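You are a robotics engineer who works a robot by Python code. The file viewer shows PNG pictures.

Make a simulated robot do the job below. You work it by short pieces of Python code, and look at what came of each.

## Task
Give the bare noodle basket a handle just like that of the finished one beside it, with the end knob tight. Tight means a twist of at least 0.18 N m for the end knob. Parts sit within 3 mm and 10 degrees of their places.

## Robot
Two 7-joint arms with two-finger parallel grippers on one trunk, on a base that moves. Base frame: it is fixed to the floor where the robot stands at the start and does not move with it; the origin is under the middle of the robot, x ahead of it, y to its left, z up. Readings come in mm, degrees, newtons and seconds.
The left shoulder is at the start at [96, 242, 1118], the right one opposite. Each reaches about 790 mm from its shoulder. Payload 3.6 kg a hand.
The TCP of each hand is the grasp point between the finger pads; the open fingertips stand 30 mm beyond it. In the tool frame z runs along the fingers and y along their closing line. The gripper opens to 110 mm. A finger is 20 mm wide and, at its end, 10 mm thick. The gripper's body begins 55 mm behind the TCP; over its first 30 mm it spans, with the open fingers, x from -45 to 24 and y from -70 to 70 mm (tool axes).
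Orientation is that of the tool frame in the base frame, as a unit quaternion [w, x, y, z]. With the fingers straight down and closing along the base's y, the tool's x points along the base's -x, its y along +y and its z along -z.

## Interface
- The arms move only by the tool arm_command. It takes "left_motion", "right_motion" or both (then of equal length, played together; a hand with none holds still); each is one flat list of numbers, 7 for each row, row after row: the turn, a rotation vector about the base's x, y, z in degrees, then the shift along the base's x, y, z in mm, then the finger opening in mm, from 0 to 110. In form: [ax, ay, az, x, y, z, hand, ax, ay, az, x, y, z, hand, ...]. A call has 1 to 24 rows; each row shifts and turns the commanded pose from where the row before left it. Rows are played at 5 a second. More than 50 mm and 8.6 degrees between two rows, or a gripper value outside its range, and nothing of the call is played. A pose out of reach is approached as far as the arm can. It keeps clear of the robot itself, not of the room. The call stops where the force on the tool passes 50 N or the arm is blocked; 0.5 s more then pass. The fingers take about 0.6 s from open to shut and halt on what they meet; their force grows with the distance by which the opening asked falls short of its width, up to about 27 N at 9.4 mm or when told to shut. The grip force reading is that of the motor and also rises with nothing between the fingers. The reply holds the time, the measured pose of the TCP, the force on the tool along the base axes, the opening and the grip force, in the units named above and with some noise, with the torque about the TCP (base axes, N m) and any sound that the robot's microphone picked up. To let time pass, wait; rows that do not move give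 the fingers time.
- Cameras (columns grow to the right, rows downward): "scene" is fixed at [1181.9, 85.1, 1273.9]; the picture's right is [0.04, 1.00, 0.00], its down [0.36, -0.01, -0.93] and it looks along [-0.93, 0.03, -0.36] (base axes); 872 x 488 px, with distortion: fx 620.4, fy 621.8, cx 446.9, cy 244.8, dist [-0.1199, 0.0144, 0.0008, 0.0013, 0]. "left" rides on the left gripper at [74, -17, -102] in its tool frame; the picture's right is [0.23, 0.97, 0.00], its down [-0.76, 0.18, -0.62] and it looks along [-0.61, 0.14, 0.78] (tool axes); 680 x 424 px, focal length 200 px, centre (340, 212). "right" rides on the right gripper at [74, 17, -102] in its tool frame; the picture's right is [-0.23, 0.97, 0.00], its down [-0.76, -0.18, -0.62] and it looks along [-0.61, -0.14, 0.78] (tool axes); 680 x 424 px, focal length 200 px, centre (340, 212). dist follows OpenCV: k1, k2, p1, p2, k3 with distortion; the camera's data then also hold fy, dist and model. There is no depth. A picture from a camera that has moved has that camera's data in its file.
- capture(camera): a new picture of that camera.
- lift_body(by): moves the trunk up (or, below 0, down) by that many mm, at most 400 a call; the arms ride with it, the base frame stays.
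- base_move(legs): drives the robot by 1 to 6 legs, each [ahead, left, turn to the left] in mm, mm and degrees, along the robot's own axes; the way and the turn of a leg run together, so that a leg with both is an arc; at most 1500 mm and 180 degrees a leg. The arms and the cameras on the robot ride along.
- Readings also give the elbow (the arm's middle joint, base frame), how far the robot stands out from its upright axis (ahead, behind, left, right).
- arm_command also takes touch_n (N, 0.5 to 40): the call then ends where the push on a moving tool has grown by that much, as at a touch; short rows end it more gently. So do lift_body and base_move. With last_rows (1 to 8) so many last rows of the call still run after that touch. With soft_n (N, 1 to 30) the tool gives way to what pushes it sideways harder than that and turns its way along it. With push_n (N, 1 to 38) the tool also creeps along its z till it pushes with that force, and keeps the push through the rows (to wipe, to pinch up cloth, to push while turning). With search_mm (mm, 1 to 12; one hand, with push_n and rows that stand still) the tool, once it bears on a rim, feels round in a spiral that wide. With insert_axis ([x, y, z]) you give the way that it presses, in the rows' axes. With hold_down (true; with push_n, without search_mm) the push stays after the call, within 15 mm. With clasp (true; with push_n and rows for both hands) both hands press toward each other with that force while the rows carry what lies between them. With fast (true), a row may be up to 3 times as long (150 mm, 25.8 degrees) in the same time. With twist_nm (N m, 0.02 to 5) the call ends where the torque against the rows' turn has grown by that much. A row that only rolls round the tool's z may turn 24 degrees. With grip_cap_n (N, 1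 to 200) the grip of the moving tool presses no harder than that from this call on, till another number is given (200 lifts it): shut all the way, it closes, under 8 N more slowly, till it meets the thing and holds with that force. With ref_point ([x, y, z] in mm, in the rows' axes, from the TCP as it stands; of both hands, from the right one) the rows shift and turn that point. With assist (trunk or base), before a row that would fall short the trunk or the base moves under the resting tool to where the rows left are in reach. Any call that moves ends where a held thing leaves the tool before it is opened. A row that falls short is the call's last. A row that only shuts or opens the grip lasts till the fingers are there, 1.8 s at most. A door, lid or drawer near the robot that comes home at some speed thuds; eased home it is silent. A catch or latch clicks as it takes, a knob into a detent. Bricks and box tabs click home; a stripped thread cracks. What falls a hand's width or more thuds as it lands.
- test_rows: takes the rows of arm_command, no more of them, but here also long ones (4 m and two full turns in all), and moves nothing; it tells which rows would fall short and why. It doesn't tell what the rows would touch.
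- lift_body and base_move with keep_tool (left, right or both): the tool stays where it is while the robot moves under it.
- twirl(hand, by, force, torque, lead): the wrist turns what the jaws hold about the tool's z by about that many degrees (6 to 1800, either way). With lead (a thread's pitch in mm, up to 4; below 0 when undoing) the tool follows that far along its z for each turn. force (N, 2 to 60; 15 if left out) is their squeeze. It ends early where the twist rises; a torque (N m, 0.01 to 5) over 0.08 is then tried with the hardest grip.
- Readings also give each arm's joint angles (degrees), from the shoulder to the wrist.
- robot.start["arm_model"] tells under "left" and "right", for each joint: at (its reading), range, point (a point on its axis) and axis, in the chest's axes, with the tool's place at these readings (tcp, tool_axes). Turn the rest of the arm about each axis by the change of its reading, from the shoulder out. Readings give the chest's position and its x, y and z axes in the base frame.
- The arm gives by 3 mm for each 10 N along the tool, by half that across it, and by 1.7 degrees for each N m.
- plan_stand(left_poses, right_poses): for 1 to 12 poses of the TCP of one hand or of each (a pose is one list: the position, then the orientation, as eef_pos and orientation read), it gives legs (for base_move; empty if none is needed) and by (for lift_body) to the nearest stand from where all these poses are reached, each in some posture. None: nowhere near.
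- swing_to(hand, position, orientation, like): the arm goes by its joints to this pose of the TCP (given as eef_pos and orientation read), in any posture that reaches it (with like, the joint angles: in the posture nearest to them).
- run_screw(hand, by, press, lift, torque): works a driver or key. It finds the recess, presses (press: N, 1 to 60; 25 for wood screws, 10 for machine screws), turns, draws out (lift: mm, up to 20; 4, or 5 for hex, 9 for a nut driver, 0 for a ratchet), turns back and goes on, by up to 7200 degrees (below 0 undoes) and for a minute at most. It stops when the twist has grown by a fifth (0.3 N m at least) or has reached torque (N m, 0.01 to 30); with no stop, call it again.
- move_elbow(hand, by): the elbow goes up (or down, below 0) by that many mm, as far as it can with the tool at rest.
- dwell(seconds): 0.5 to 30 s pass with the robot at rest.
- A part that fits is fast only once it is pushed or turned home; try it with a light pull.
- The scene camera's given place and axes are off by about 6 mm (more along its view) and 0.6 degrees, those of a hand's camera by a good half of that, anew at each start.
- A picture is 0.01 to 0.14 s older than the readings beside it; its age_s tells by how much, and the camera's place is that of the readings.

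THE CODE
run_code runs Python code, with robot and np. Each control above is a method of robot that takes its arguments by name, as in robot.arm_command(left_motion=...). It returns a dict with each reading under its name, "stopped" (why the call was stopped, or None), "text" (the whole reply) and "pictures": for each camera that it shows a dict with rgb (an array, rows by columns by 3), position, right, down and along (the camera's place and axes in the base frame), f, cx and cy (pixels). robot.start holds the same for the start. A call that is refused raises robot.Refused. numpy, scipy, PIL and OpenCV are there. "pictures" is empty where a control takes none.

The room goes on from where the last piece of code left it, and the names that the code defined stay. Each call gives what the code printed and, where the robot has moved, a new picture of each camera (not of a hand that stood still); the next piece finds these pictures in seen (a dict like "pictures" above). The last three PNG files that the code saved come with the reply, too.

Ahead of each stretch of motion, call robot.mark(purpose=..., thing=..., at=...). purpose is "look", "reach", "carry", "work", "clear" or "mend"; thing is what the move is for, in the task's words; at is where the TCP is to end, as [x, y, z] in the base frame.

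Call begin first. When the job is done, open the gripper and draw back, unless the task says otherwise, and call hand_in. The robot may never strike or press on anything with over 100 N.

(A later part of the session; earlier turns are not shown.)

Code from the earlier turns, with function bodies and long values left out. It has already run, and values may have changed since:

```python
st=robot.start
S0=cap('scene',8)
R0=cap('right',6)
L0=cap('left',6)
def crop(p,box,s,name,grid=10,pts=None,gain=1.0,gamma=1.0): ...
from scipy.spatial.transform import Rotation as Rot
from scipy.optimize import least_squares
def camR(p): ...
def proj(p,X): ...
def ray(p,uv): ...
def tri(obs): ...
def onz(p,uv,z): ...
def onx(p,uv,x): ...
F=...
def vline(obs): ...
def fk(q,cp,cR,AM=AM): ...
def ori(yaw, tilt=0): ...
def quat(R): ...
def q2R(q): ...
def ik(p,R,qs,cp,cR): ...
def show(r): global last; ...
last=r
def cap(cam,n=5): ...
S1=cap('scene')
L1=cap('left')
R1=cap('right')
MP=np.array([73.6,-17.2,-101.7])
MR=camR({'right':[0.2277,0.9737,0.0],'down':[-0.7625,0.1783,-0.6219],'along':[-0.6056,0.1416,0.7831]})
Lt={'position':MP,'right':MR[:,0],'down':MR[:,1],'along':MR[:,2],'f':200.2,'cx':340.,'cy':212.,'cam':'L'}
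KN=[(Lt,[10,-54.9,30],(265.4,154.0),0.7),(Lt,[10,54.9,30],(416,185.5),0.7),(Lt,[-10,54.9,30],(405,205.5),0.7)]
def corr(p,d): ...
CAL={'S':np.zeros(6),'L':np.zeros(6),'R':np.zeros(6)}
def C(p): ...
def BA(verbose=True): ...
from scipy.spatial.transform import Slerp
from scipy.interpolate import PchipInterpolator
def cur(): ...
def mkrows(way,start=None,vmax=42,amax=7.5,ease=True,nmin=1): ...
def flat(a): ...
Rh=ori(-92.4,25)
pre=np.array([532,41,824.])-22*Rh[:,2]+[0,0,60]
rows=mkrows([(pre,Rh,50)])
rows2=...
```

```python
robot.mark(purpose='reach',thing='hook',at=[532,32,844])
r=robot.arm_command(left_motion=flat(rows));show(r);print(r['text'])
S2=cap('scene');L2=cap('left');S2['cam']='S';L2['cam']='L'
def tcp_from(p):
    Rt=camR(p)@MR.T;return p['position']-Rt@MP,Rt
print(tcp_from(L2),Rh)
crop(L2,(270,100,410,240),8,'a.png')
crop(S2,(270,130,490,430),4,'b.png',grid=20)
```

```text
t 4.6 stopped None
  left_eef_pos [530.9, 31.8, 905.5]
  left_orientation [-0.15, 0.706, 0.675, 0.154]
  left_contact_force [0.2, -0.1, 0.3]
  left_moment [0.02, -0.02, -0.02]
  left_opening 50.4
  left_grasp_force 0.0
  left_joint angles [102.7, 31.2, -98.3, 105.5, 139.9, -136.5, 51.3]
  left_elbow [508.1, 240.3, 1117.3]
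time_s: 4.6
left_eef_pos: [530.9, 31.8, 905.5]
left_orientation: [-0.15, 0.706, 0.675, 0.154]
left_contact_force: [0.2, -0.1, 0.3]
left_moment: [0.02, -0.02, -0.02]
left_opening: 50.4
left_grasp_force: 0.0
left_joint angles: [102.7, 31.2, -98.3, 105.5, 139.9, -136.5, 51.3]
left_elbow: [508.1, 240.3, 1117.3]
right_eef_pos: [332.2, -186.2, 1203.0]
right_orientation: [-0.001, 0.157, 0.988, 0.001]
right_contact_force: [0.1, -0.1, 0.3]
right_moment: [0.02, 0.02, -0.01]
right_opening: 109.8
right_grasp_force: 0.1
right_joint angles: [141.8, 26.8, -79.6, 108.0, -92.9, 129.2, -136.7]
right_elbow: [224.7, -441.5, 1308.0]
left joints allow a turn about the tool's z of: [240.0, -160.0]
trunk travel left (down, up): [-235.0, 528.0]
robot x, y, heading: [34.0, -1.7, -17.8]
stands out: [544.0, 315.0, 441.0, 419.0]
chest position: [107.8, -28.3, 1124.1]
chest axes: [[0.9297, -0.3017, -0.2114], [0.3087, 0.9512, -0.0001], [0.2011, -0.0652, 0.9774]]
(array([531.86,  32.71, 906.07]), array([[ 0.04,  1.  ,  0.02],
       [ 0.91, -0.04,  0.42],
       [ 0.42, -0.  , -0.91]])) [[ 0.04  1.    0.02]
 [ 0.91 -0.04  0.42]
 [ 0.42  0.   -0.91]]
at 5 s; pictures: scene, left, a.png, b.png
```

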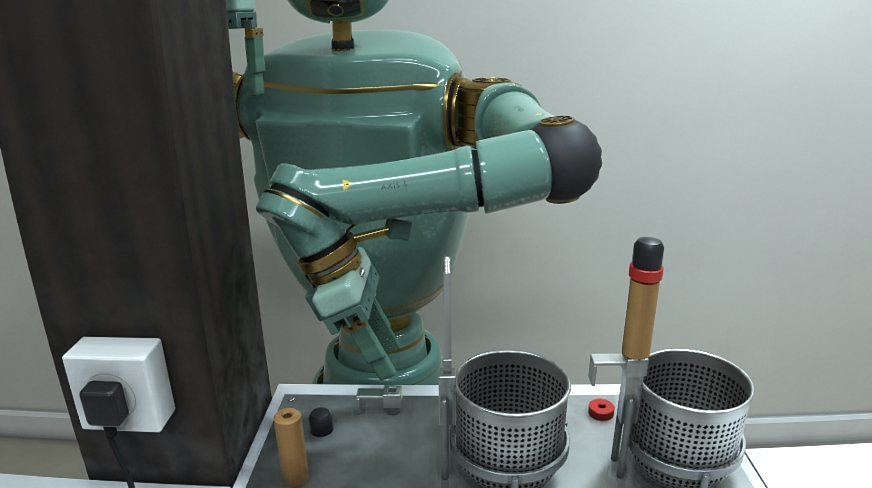

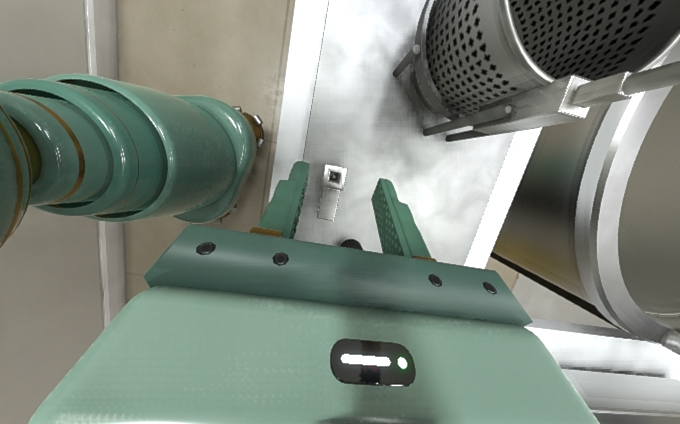

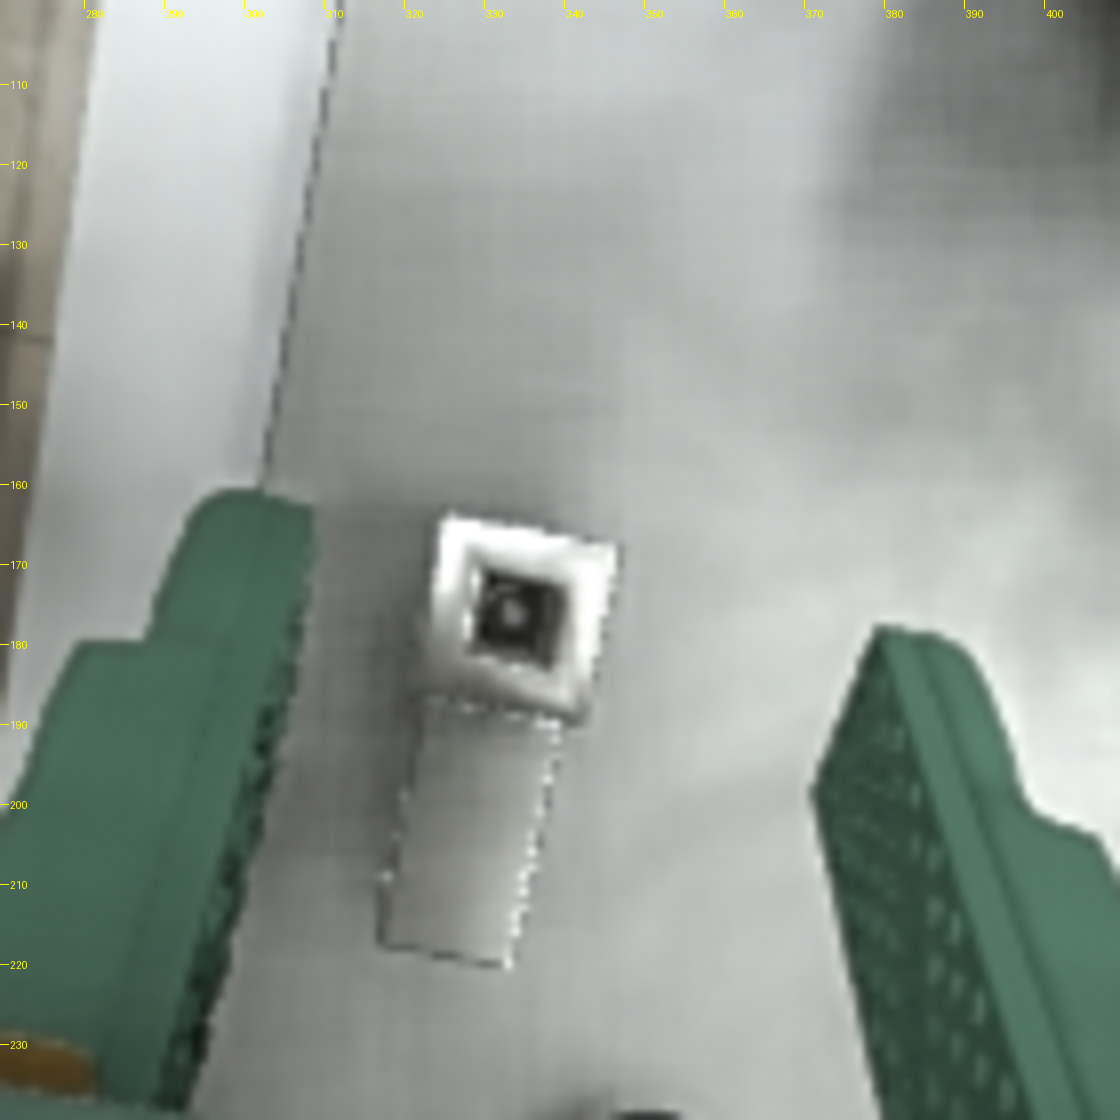

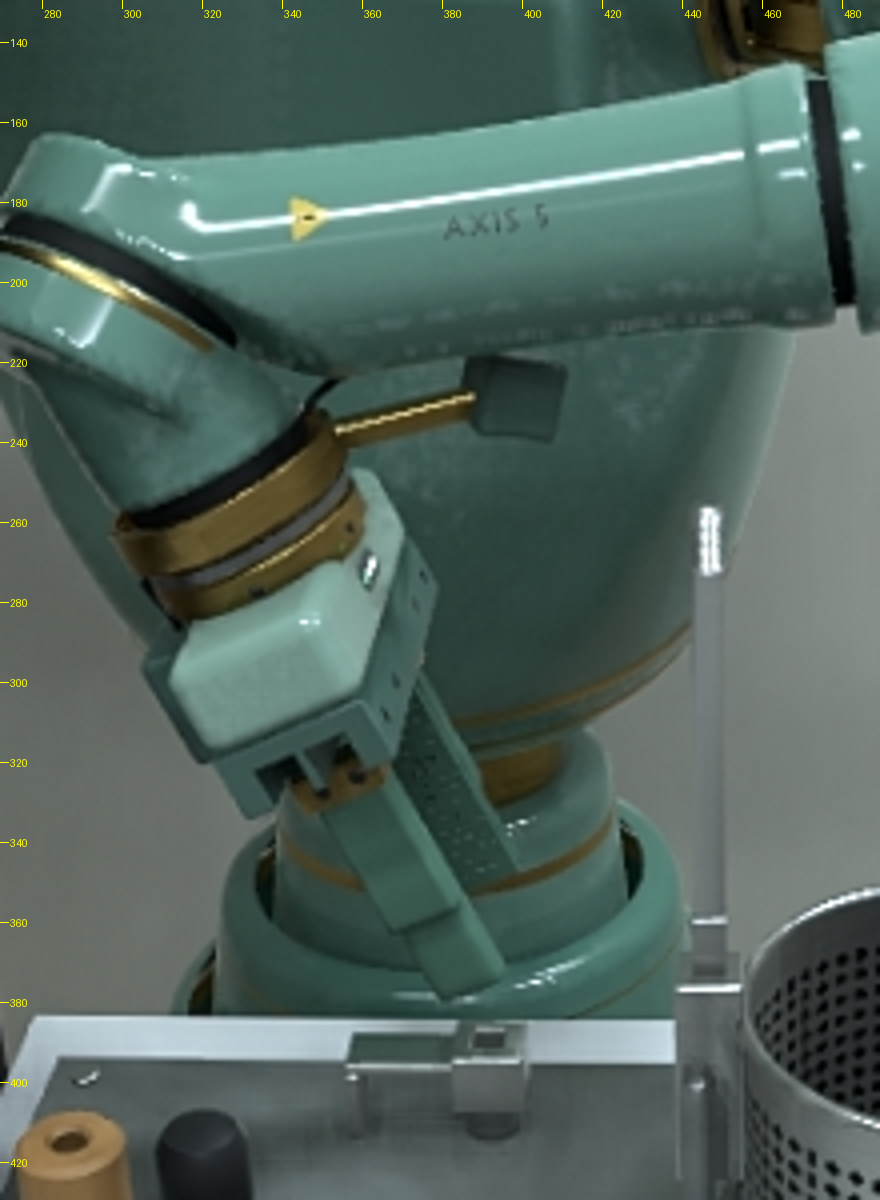

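```python
crop(L2,(545,50,680,130),9,'a.png')
crop(S2,(345,320,415,420),12,'b.png')
crop(L2,(385,20,545,160),7,'c.png')
```

```text
at 5 s; pictures: a.png, b.png, c.png
```

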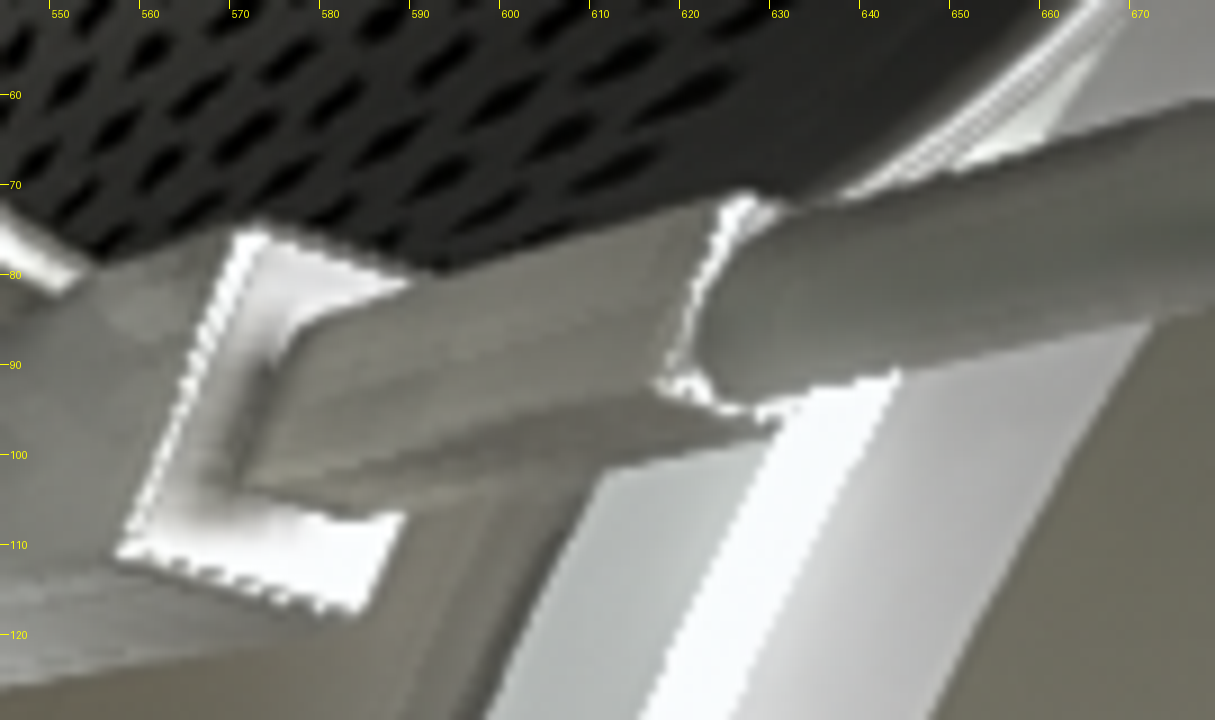

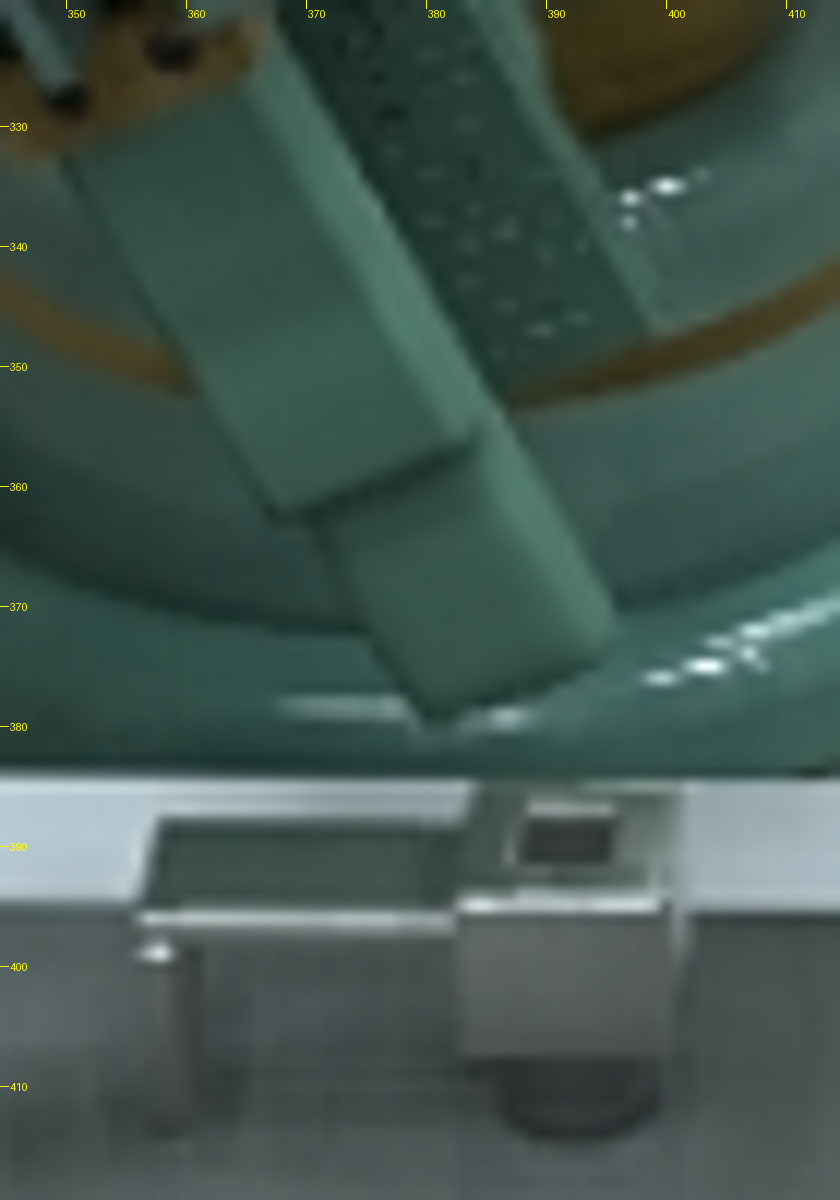

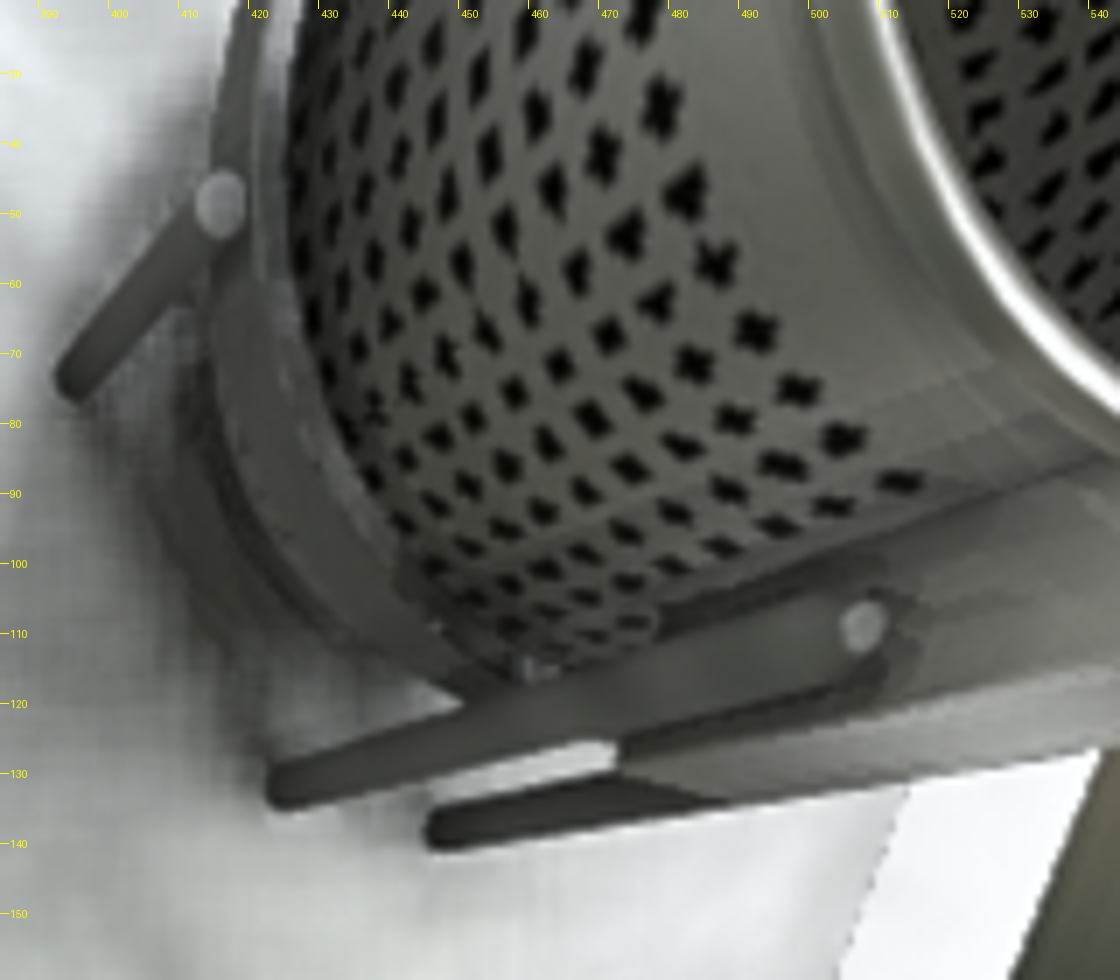

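```python
F['hookhole']+=[(L2,(334.4,176.6))]
F['hookarm1']=[(S0,(357.5,387.8)),(L1,(275.4,125.3)),(R0,(386.2,168.6)),(L0,(190.2,139.2)),(L2,(316.6,217.4))]
F['hookarm2']=[(S0,(356,395.8)),(R0,(386.8,174.6)),(L0,(190.6,145.6)),(R1,(454.2,137.6)),(L2,(333.6,220.6))]
F['blk_mp']=[(L2,(324.6,163.6)),(S0,(401,384.7)),(L1,(305.7,123.2))]
F['blk_pp']=[(L2,(347.2,167.2)),(S0,(399.8,394.8)),(L1,(306.8,135.6))]
F['blk_pm']=[(L2,(342.8,190.2)),(S0,(382.4,394.8))]
F['sh_mp']=[(L2,(570.8,74.8)),(L1,(346.4,202.5)),(S0,(455.3,367.5)),(R1,(545.2,164.4))]
F['sh_mm']=[(L2,(557.4,111.2)),(L1,(336.5,202.8)),(S0,(438.5,367.7)),(R1,(535.8,167.6))]
F['sh_pm']=[(L2,(585,117.8)),(S0,(438.5,376.8)),(R1,(535.8,174.5))]
F['pin']=[(L2,(507.8,109)),(L1,(339.3,192)),(R1,(530,158.8))]
KN+=[(Lt,[10,-25,30],(308.3,163),0.7),(Lt,[10,25,30],(379.2,177.6),0.7),(Lt,[-10,25,30],(370.6,198.6),0.7)]
t2,Rt2=tcp_from(L2)
KN+=[(S2,t2+Rt2@[10,-25,30],(399.3,347.3),0.8),(S2,t2+Rt2@[10,25,30],(395.8,370.8),0.8)]
LEV=[['tabcorner','tabcorner2'],['platecorner','platecorner2'],['screw1','screw2'],['red','blue'],['sh_mp','sh_mm','sh_pm','shoulder'],['blk_mp','blk_pp','blk_pm','hookhole']]
PD={}
def C(p):
    q=corr(p,CAL[p['cam']]+PD.get(id(p),np.zeros(6)));return q
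def BA(verbose=True,sp=0.5,sr=0.08):
    names=list(F);X0=np.array([tri([(C(p),uv) for p,uv in F[k]])[0] for k in names])
    pics=list({id(p):p for k in names for p,uv in F[k] if p['cam']!='S'});np_=len(pics)
    sg={'S':np.array([4,4,7,.4,.4,.4]),'L':np.array([2,2,3,.25,.25,.25]),'R':np.array([2,2,3,.25,.25,.25])}
    o=18+6*np_
    def res(x):
        cal={'S':x[0:6],'L':x[6:12],'R':x[12:18]};pd=dict(zip(pics,x[18:o].reshape(-1,6)));X=x[o:].reshape(-1,3);out=[cal[k]/sg[k] for k in cal];cache={}
        out.append((x[18:o].reshape(-1,6)/[sp,sp,sp,sr,sr,sr]).ravel())
        by={}
        for k,Xi in zip(names,X):
            for p,uv in F[k]: by.setdefault(id(p),(p,[]))[1].append((Xi,uv,0.4))
        for p,Xk,uv,s in KN: by.setdefault(id(p),(p,[]))[1].append((Xk,uv,s))
        for i,(p,l) in by.items():
            q=corr(p,cal[p['cam']]+pd.get(i,0))
            out.append(((proj(q,[a[0] for a in l])-np.array([a[1] for a in l]))/np.array([a[2] for a in l])[:,None]).ravel())
        Wd=dict(zip(names,X))
        for g in LEV: z=np.array([Wd[k][2] for k in g]);out.append((z-z.mean())/0.2)
        return np.concatenate(out)
    r=least_squares(res,np.r_[CAL['S'],CAL['L'],CAL['R'],np.zeros(6*np_),X0.ravel()],loss='soft_l1',f_scale=2,x_scale='jac',max_nfev=40)
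    CAL['S'],CAL['L'],CAL['R']=r.x[:6],r.x[6:12],r.x[12:18]
    PD.update(dict(zip(pics,r.x[18:o].reshape(-1,6))))
    sd=np.sqrt(np.diag(np.linalg.inv(r.jac.T@r.jac)))
    W=dict(zip(names,r.x[o:].reshape(-1,3)))
    if verbose:
        print(CAL,sd[:18]);print(r.x[18:o].reshape(-1,6))
        for i,k in enumerate(names): print(k,W[k],sd[o+3*i:o+3+3*i],np.round([proj(C(p),W[k])[0]-uv for p,uv in F[k]],1).tolist())
        print('known',[np.round(proj(C(p),X)[0]-uv,1).tolist() for p,X,uv,s in KN])
    return W
W=BA()
```

```text
{'S': array([ 4.15, -0.55, 11.07, -0.1 , -0.03,  0.08]), 'L': array([-1.24, -0.45,  1.41,  0.04, -0.06,  0.14]), 'R': array([ 3.84, -1.93,  1.05, -0.16,  0.03, -0.18])} [1.99 2.37 2.19 0.19 0.16 0.15 0.42 0.42 0.63 0.13 0.11 0.12 1.44 1.49 1.37 0.15 0.16 0.13]
[[-0.2  -0.01  0.07 -0.01 -0.07  0.01]
 [ 0.38  0.79 -0.35 -0.09  0.04  0.01]
 [-0.29 -0.6   0.2   0.09 -0.03 -0.02]
 [ 0.4  -0.1  -0.04 -0.01  0.07 -0.02]
 [-0.13  0.27 -0.14 -0.01 -0.    0.01]]
tabcorner [ 457.86 -113.55  800.36] [0.77 0.79 1.09] [[0.1, 0.1], [0.2, 0.3], [-0.4, -0.1], [0.2, 0.0], [-0.0, -0.3]]
platecorner [488.12 -98.67 803.85] [0.76 0.76 1.04] [[0.4, 0.2], [-0.2, -0.2], [-0.3, 0.0], [-0.2, 0.2], [0.2, 0.1]]
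screw1 [500.23 -87.8  804.44] [0.76 0.73 1.02] [[-0.4, -0.2], [-0.1, -0.1], [0.2, 0.1], [0.1, -0.1], [0.1, -0.1]]
griptop [647.61 -54.56 887.74] [0.86 0.71 0.89] [[-0.0, -0.1], [-0.2, 0.0], [0.1, 0.1], [0.1, -0.1]]
hookhole [528.94  45.32 836.46] [0.6  0.49 0.81] [[0.2, 0.3], [-0.1, 0.2], [0.2, 0.0], [0.0, 0.2], [0.1, 0.2], [-0.5, 0.2]]
red [546.19 301.82 816.89] [0.85 0.74 1.04] [[-0.4, 0.0], [0.2, 0.2], [0.2, 0.1], [0.4, 0.0], [-0.1, 0.0]]
blue [542.03 230.6  816.94] [0.82 0.68 1.06] [[-0.2, 0.1], [0.1, 0.1], [0.3, -0.0], [-0.3, -0.2]]
knobtop [562.52 -38.95 828.71] [0.88 0.68 0.97] [[-0.2, -0.0], [0.0, -0.3], [0.2, -0.6], [0.8, 0.9]]
finknob [ 643.51  297.01 1069.8 ] [1.06 0.89 0.83] [[0.1, -0.1], [0.1, 0.1], [-0.1, -0.2]]
screw2 [523.88 428.26 804.45] [1.14 1.29 1.05] [[-0.0, -0.3], [0.1, 0.2], [-0.1, -0.0]]
tabcorner2 [483.75 457.61 800.38] [1.14 1.47 1.11] [[-0.2, 0.3], [0.5, 0.1], [-0.1, -0.2]]
platecorner2 [512.04 439.56 803.86] [1.15 1.35 1.07] [[-0.1, -0.1], [-0.0, -0.2], [0.1, 0.4]]
rodtip [ 636.58  108.79 1055.26] [1.09 0.65 0.78] [[0.0, -0.0], [-0.0, 0.0]]
shoulder [636.84 108.86 928.72] [0.83 0.56 0.71] [[0.1, 0.2], [-0.1, -0.0], [0.0, -0.2]]
hookarm1 [518.69   2.48 832.67] [0.62 0.56 0.93] [[0.3, 0.1], [0.1, -0.1], [0.2, -0.1], [-0.7, -0.5], [0.4, 0.1]]
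hookarm2 [535.43   1.55 832.67] [0.65 0.56 0.91] [[-0.2, -0.1], [-0.2, -0.3], [0.4, 1.7], [-0.1, 0.1], [-0.3, -0.1]]
blk_mp [518.72  56.13 836.42] [0.6  0.51 0.81] [[0.2, -0.2], [-0.1, -0.0], [-0.5, -0.2]]
blk_pp [540.05  55.68 836.4 ] [0.6  0.52 0.81] [[0.0, 0.4], [0.2, -0.2], [0.5, -0.1]]
blk_pm [539.5   34.16 836.4 ] [0.64 0.54 0.81] [[0.1, -0.1], [-0.2, -0.1]]
sh_mp [628.05 117.25 928.51] [0.71 0.52 0.7 ] [[0.2, -0.1], [-0.5, -0.1], [-0.5, 0.0], [0.2, -0.6]]
sh_mm [627.99 100.78 928.65] [0.7  0.49 0.7 ] [[-0.1, -0.1], [-0.2, 0.3], [0.1, 0.0], [0.0, 0.1]]
sh_pm [644.86 100.66 928.68] [0.77 0.52 0.7 ] [[0.0, 0.2], [0.4, 0.0], [-0.1, -0.3]]
pin [622.17 106.4  904.45] [1.31 0.7  1.53] [[-0.1, -0.0], [-0.0, 0.3], [0.2, 0.2]]
known [[0.6, -0.5], [-0.0, -0.3], [-0.2, 0.5], [1.8, -0.2], [-0.9, -0.4], [-1.0, 0.6], [0.1, 0.1], [0.3, -1.2]]
at 5 s; pictures: none, as the robot has not moved
```

```python
def here():
    p=cap('left',1);t,R=tcp_from(p);return t,R,float(last['left_opening'])
def hold(o,n=1): return np.array([[0,0,0,0,0,0,o]]*n,float)
Rh=ori(-92.0,25)
tg=np.array([529.0,42.2,827.])-22*Rh[:,2]
rows=np.vstack([mkrows([(tg,Rh,36)],start=here(),vmax=22),hold(0)])
robot.mark(purpose='reach',thing='hook',at=tg.round(1).tolist())
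r=robot.arm_command(left_motion=flat(rows));show(r)
S3=cap('scene');L3=cap('left');S3['cam']='S';L3['cam']='L'
print(tcp_from(L3)[0],tg)
crop(L3,(290,120,390,240),9,'a.png')
crop(S3,(335,350,425,430),10,'b.png')
```

```text
t 6.7 stopped None
  left_eef_pos [528.0, 32.3, 845.1]
  left_orientation [-0.152, 0.702, 0.678, 0.157]
  left_contact_force [-1.3, -0.5, -0.1]
  left_moment [0.0, 0.0, 0.04]
  left_opening 21.6
  left_grasp_force 27.0
  left_joint angles [93.8, 30.3, -97.9, 103.0, 129.1, -132.8, 49.0]
  left_elbow [506.9, 235.7, 1075.1]
[529.61  32.17 846.18] [528.68  32.91 846.94]
at 7 s; pictures: scene, left, a.png, b.png
```

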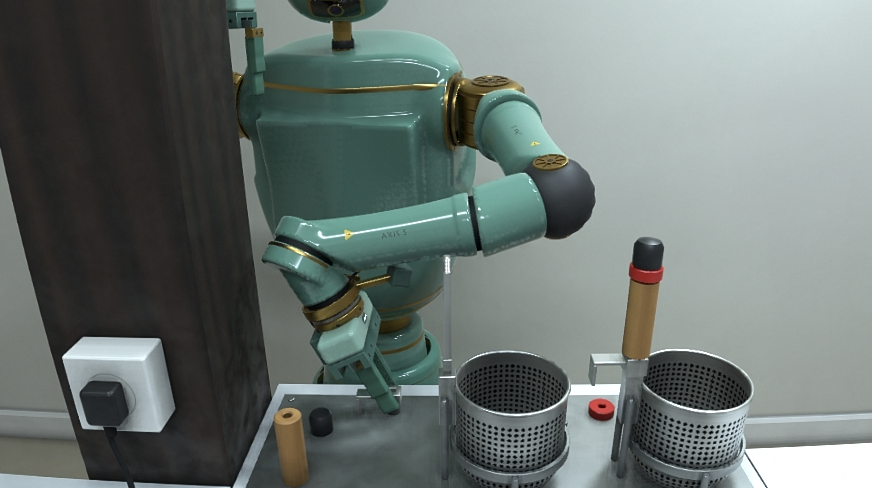

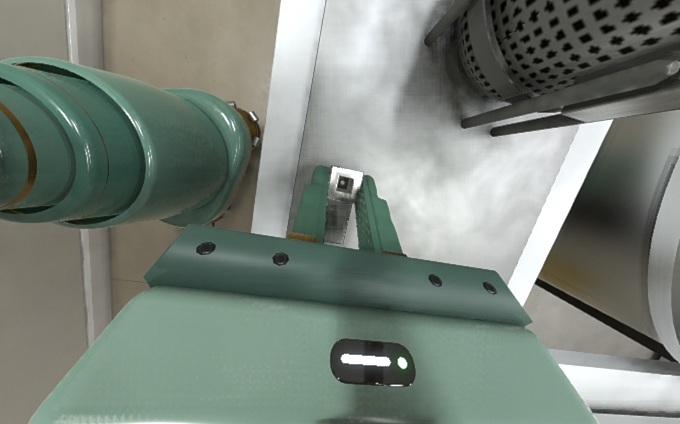

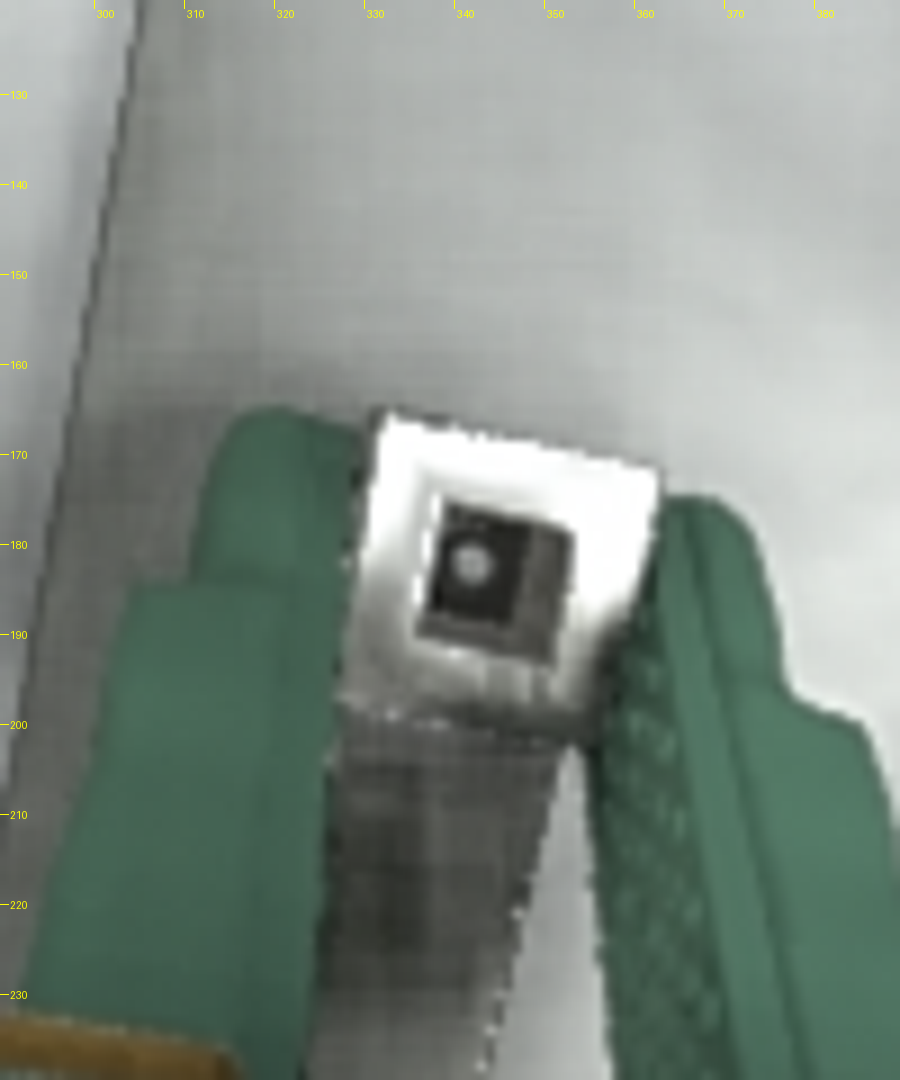

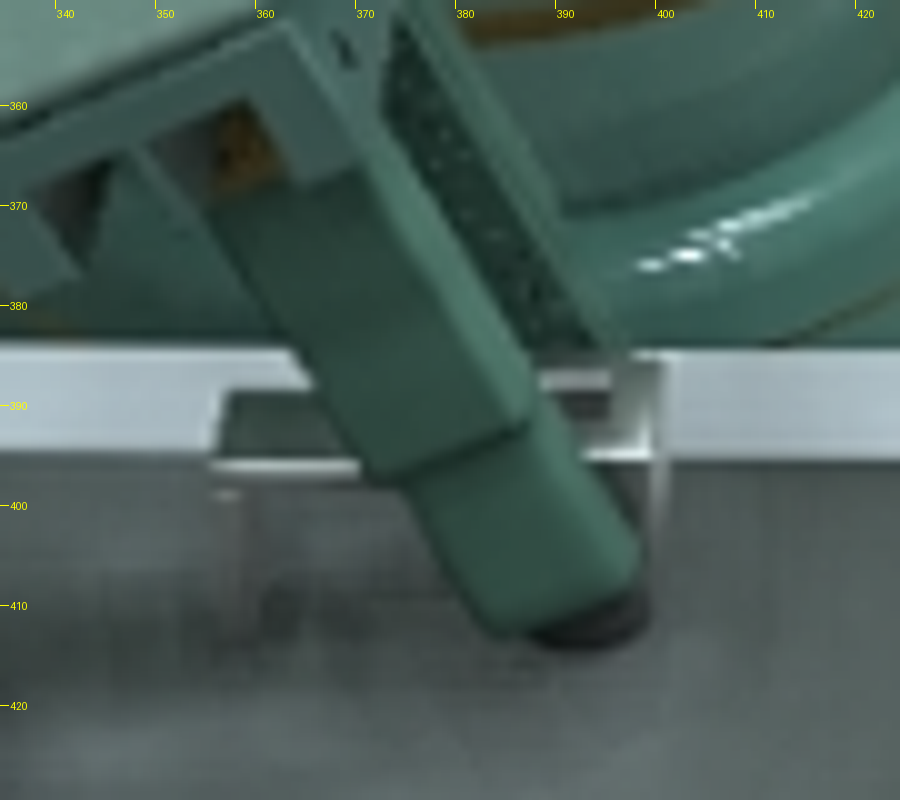

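```python
t3,Rt3=tcp_from(L3)
Ht=onz(C(L3),(344.8,184.3),836.4);print(Ht,[onz(C(L3),uv,836.4) for uv in [(338.6,175.2),(353.4,178.4),(351.2,193.4),(336,190.2)]])
print([onz(C(L3),uv,836.4) for uv in [(331.6,165),(363,171.5),(355.5,202.8),(326.5,197.5)]])
Hb=Ht-[0,0,19.5]
hb_t=Rt3.T@(Hb-t3); ht_t=Rt3.T@(Ht-t3); print(hb_t,ht_t,proj(C(L3),Hb))
ROD=np.array([636.5,108.9]);TIP=1055.3;SH=928.6
Rh2=Rot.from_euler('z',1.2,degrees=True).as_matrix()@Rt3
def tp(P,R,off): return np.array(P,float)-R@off
way=[(tp(Hb+[0,0,45],Rt3,hb_t),Rt3,0),(tp([585,56,1035],Rh2,hb_t),Rh2,0),(tp([620,88,1074],Rh2,hb_t),Rh2,0),(tp([*ROD,1067],Rh2,hb_t),Rh2,0)]
s=here();rows=mkrows(way,start=(s[0],s[1],0),vmax=36)
print(len(rows));print(np.cumsum(rows[:,3:6],0)+Hb);print(robot.test_rows(left_motion=flat(rows))['text'])
```

```text
[530.13  45.14 836.4 ] [array([525.08,  50.27, 836.4 ]), array([535.06,  49.86, 836.4 ]), array([535.46,  39.88, 836.4 ]), array([525.05,  40.36, 836.4 ])]
[array([519.54,  55.86, 836.4 ]), array([540.48,  55.3 , 836.4 ]), array([539.56,  34.04, 836.4 ]), array([519.63,  34.56, 836.4 ])]
[-0.65  0.13 32.02] [ 7.61  0.11 14.36] [[341.74 181.56]]
10
[[ 530.13   45.14  837.28]
 [ 530.16   45.14  864.87]
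 [ 533.46   45.55  898.55]
 [ 542.56   46.85  936.63]
 [ 556.41   49.21  975.49]
 [ 572.61   52.64 1011.18]
 [ 588.61   57.49 1040.8 ]
 [ 607.75   74.48 1067.23]
 [ 624.59   92.94 1073.54]
 [ 636.77  108.89 1067.  ]]
every row is in reach
at 7 s; pictures: scene
```

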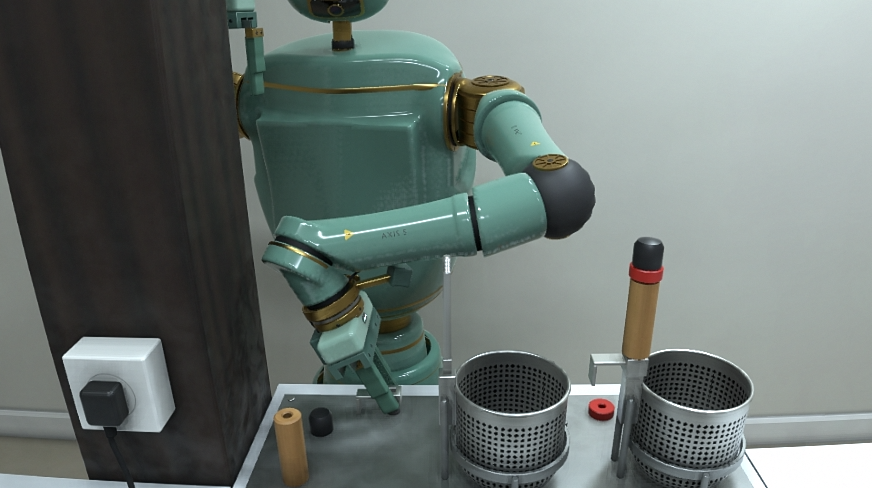

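```python
robot.mark(purpose='carry',thing='hook',at=tp([*ROD,SH],Rh2,hb_t).round(1).tolist())
r=robot.arm_command(left_motion=flat(rows));show(r)
S4=cap('scene');L4=cap('left');S4['cam']='S';L4['cam']='L'
t4,Rt4=tcp_from(L4);print(t4,t4+Rt4@hb_t,np.degrees(Rot.from_matrix(Rt4@Rh2.T).as_rotvec()))
crop(L4,(305,140,385,220),12,'a.png',pts=proj(C(L4),[[*ROD,TIP],t4+Rt4@hb_t]))
crop(S4,(400,200,480,290),11,'b.png',pts=proj(C(S4),[[*ROD,TIP],t4+Rt4@hb_t]))
```

```text
t 9.2 stopped None
  left_eef_pos [633.5, 97.4, 1097.5]
  left_orientation [-0.152, 0.693, 0.688, 0.152]
  left_contact_force [0.7, 0.3, -1.3]
  left_moment [0.04, -0.02, 0.01]
  left_opening 21.6
  left_grasp_force 27.4
  left_joint angles [139.1, 30.7, -120.3, 81.7, 161.1, -137.5, 19.5]
  left_elbow [464.2, 250.5, 1275.4]
[ 636.35   98.21 1098.85] [ 636.56  111.1  1069.53] [-0.16  0.01  0.17]
at 9 s; pictures: scene, left, a.png, b.png
```

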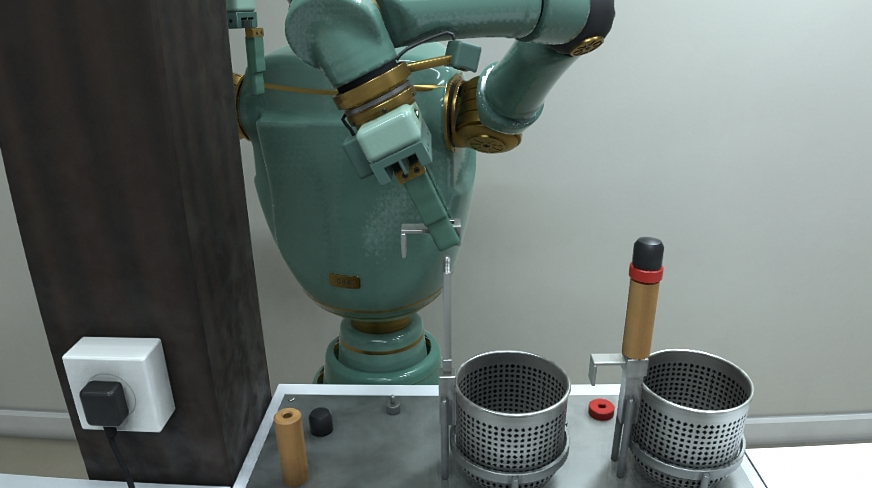

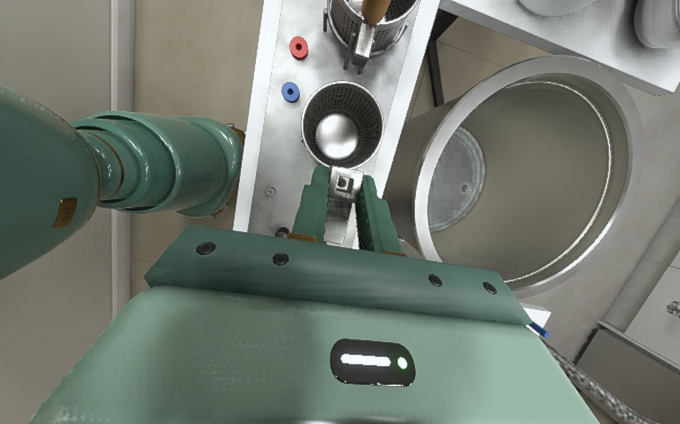

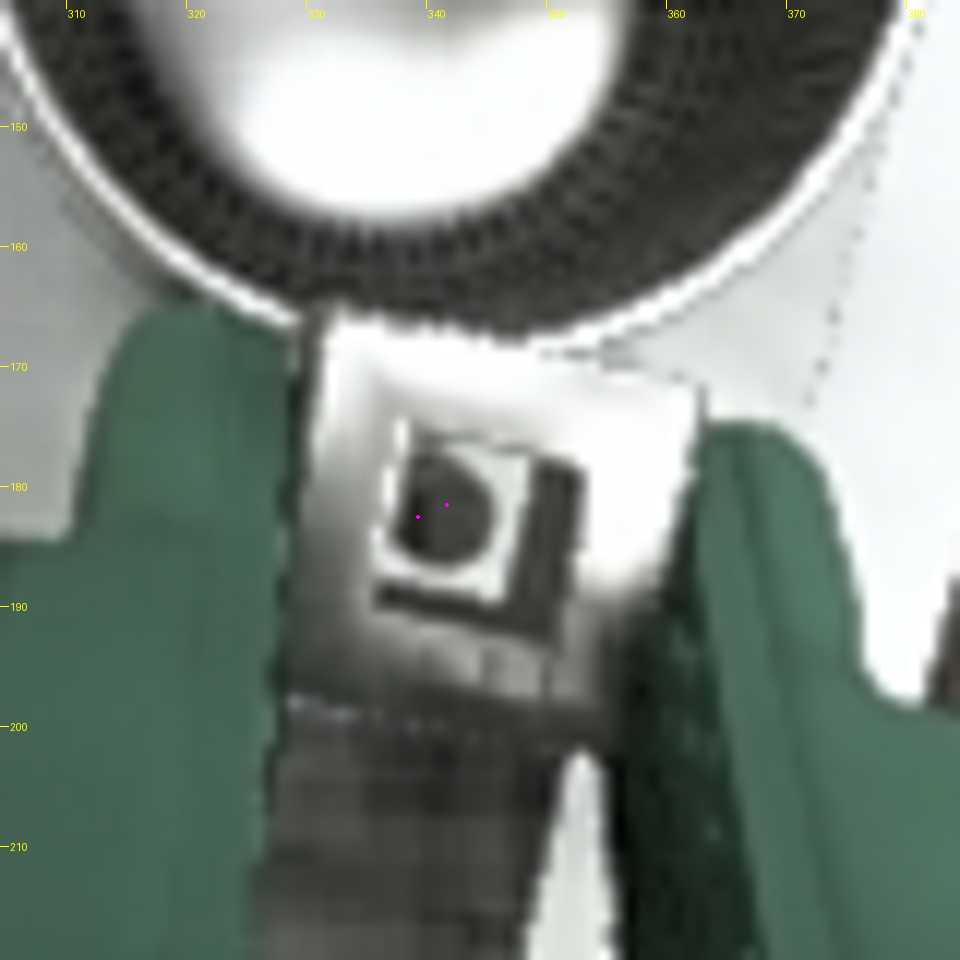

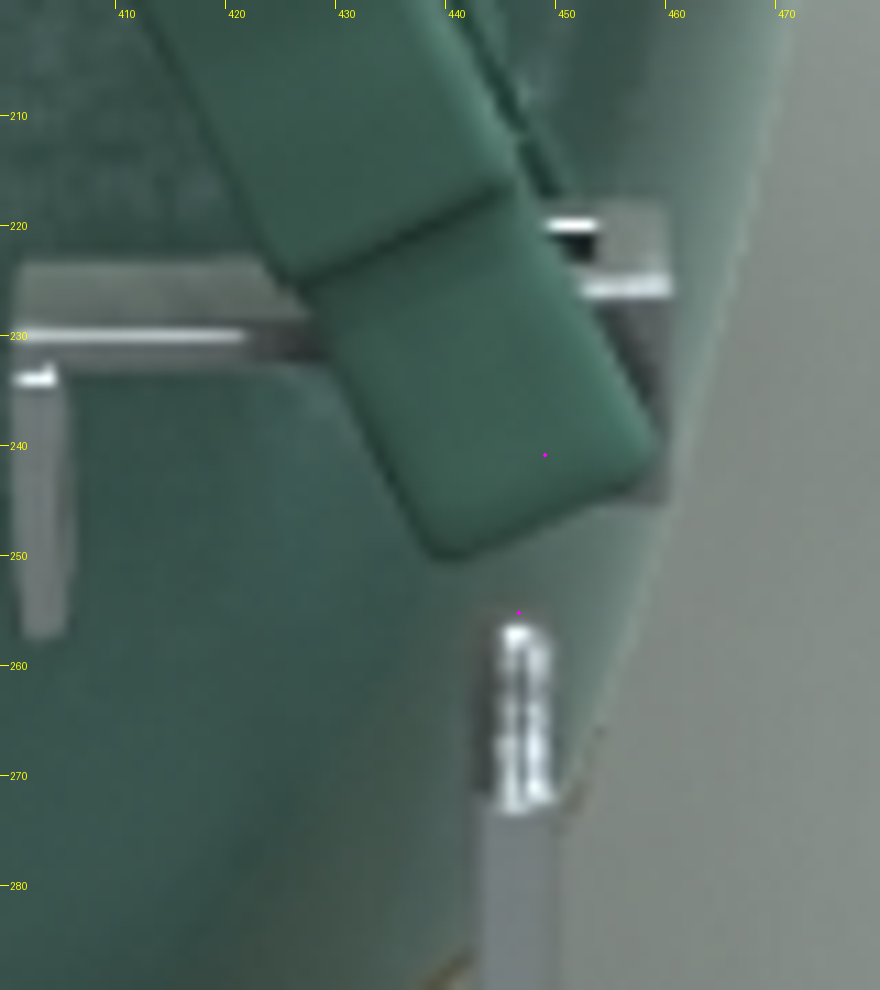

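```python
rod4=onz(C(L4),(340.7,181.7),TIP);hb4=t4+Rt4@hb_t
# hole seen by the same picture
hb4b=onz(C(L4),(341.74,181.56),hb4[2])
print(rod4,hb4,hb4b, onx(C(S4),(446.5,262),rod4[0]))
d=rod4[:2]-hb4b[:2];print(d)
```

```text
[ 637.45  109.79 1055.3 ] [ 636.56  111.1  1069.53] [ 636.56  111.11 1069.53] [ 637.45  108.72 1048.88]
[ 0.89 -1.32]
at 9 s; pictures: none, as the robot has not moved
```

```python
rows=np.array([[0,0,0,0.9,-1.7,-6,0],[0,0,0,0,0,-5,0],[0,0,0,0,0,-5,0],[0,0,0,0,0,-8,0],[0,0,0,0,0,-12,0]],float)
r=robot.arm_command(left_motion=flat(rows),touch_n=4);show(r)
S5=cap('scene');L5=cap('left');S5['cam']='S';L5['cam']='L'
t5,Rt5=tcp_from(L5);print(t5,t5+Rt5@hb_t,np.degrees(Rot.from_matrix(Rt5@Rh2.T).as_rotvec()))
crop(L5,(305,140,385,220),10,'a.png')
crop(S5,(400,220,480,310),10,'b.png')
```

```text
t 11.0 stopped None
  left_eef_pos [636.5, 95.4, 1060.9]
  left_orientation [-0.152, 0.693, 0.687, 0.154]
  left_contact_force [0.4, 0.7, 0.1]
  left_moment [0.01, 0.0, 0.0]
  left_opening 21.6
  left_grasp_force 27.0
  left_joint angles [134.4, 31.9, -118.7, 84.4, 155.0, -133.3, 19.6]
  left_elbow [477.1, 255.9, 1253.6]
[ 636.55   95.2  1060.64] [ 636.82  108.12 1031.34] [-0.11 -0.06  0.04]
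at 11 s; pictures: scene, left, a.png, b.png
```

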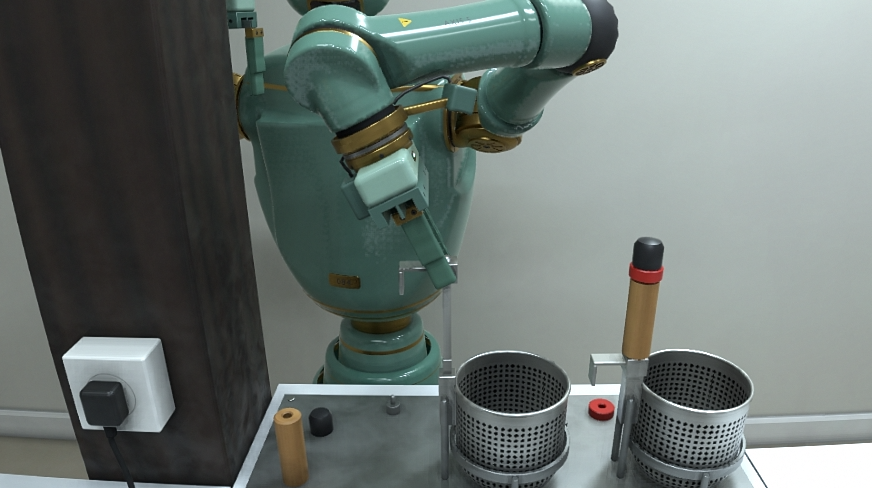

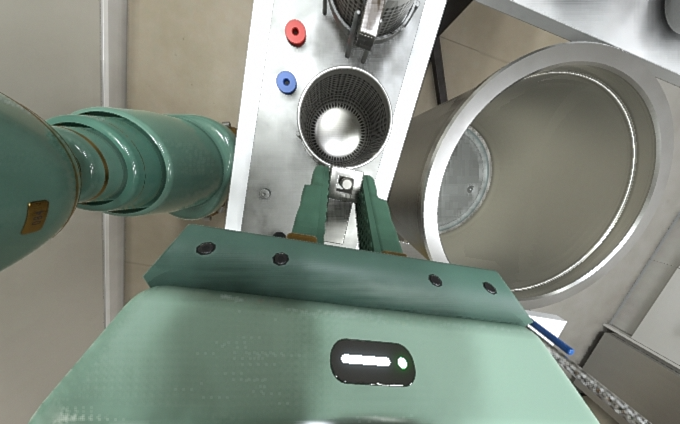

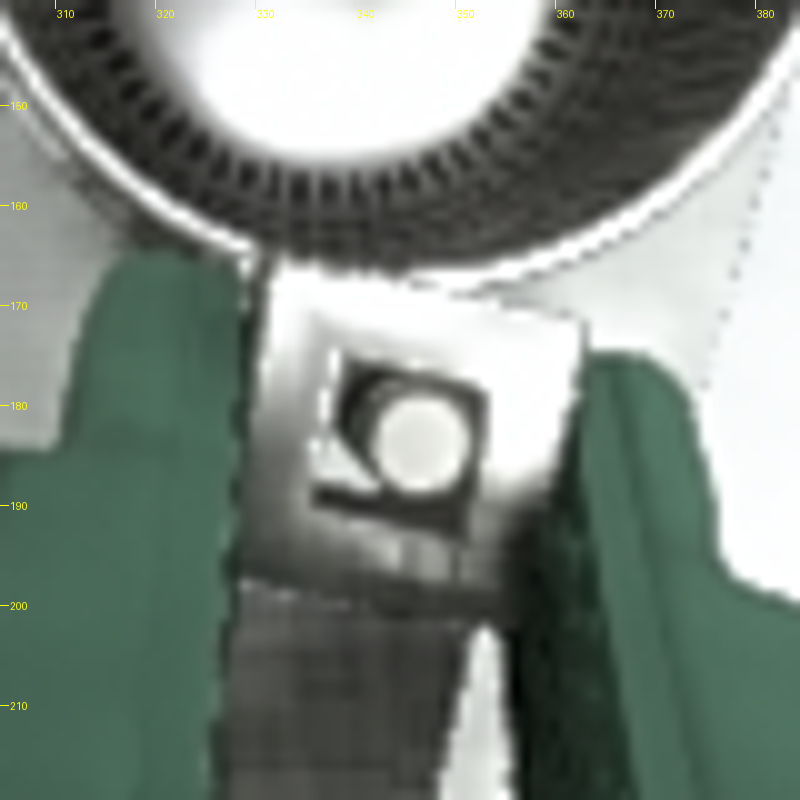

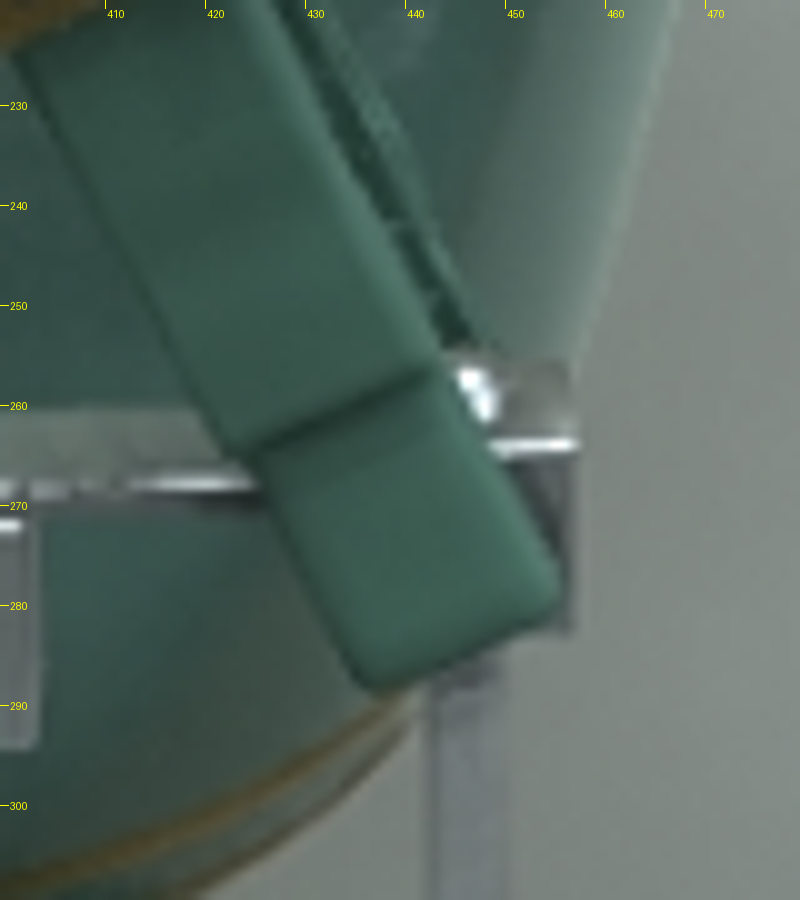

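```python
rod5=onz(C(L5),(346.4,183.6),TIP);hb5=t5+Rt5@hb_t;print(rod5,hb5)
d=rod5[:2]-hb5[:2];print(d)
d=np.clip(d,-1.2,1.2)*0.8
rows=np.array([[0,0,0,d[0],d[1],-20,0]]+[[0,0,0,0,0,-20,0]]*3+[[0,0,0,0,0,-4,0]]*4+[[0,0,0,0,0,-2.5,0]]*4,float)
r=robot.arm_command(left_motion=flat(rows),touch_n=5);show(r)
S6=cap('scene');L6=cap('left');S6['cam']='S';L6['cam']='L'
t6,Rt6=tcp_from(L6);print(t6,t6+Rt6@hb_t,np.degrees(Rot.from_matrix(Rt6@Rh2.T).as_rotvec()))
crop(L6,(290,140,450,300),6,'a.png')
crop(S6,(390,320,480,410),10,'b.png')
```

```text
[ 637.1   109.15 1055.3 ] [ 636.82  108.12 1031.34]
[0.28 1.03]
t 16.6 stopped stopped in row 12 (left hand): the force on the tool changed by as much as was asked; the commanded pose now lies on the row's line, as far along as the tool got
  left_eef_pos [635.7, 94.4, 958.4]
  left_orientation [-0.152, 0.693, 0.687, 0.154]
  left_contact_force [-0.5, 0.5, -1.3]
  left_moment [0.0, 0.01, -0.02]
  left_opening 21.6
  left_grasp_force 27.0
  left_joint angles [121.4, 34.5, -116.3, 88.7, 138.7, -122.4, 18.8]
  left_elbow [499.9, 263.0, 1191.3]
[636.94  96.04 959.27] [637.19 108.94 929.95] [-0.15 -0.07  0.18]
at 17 s; pictures: scene, left, a.png, b.png
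```

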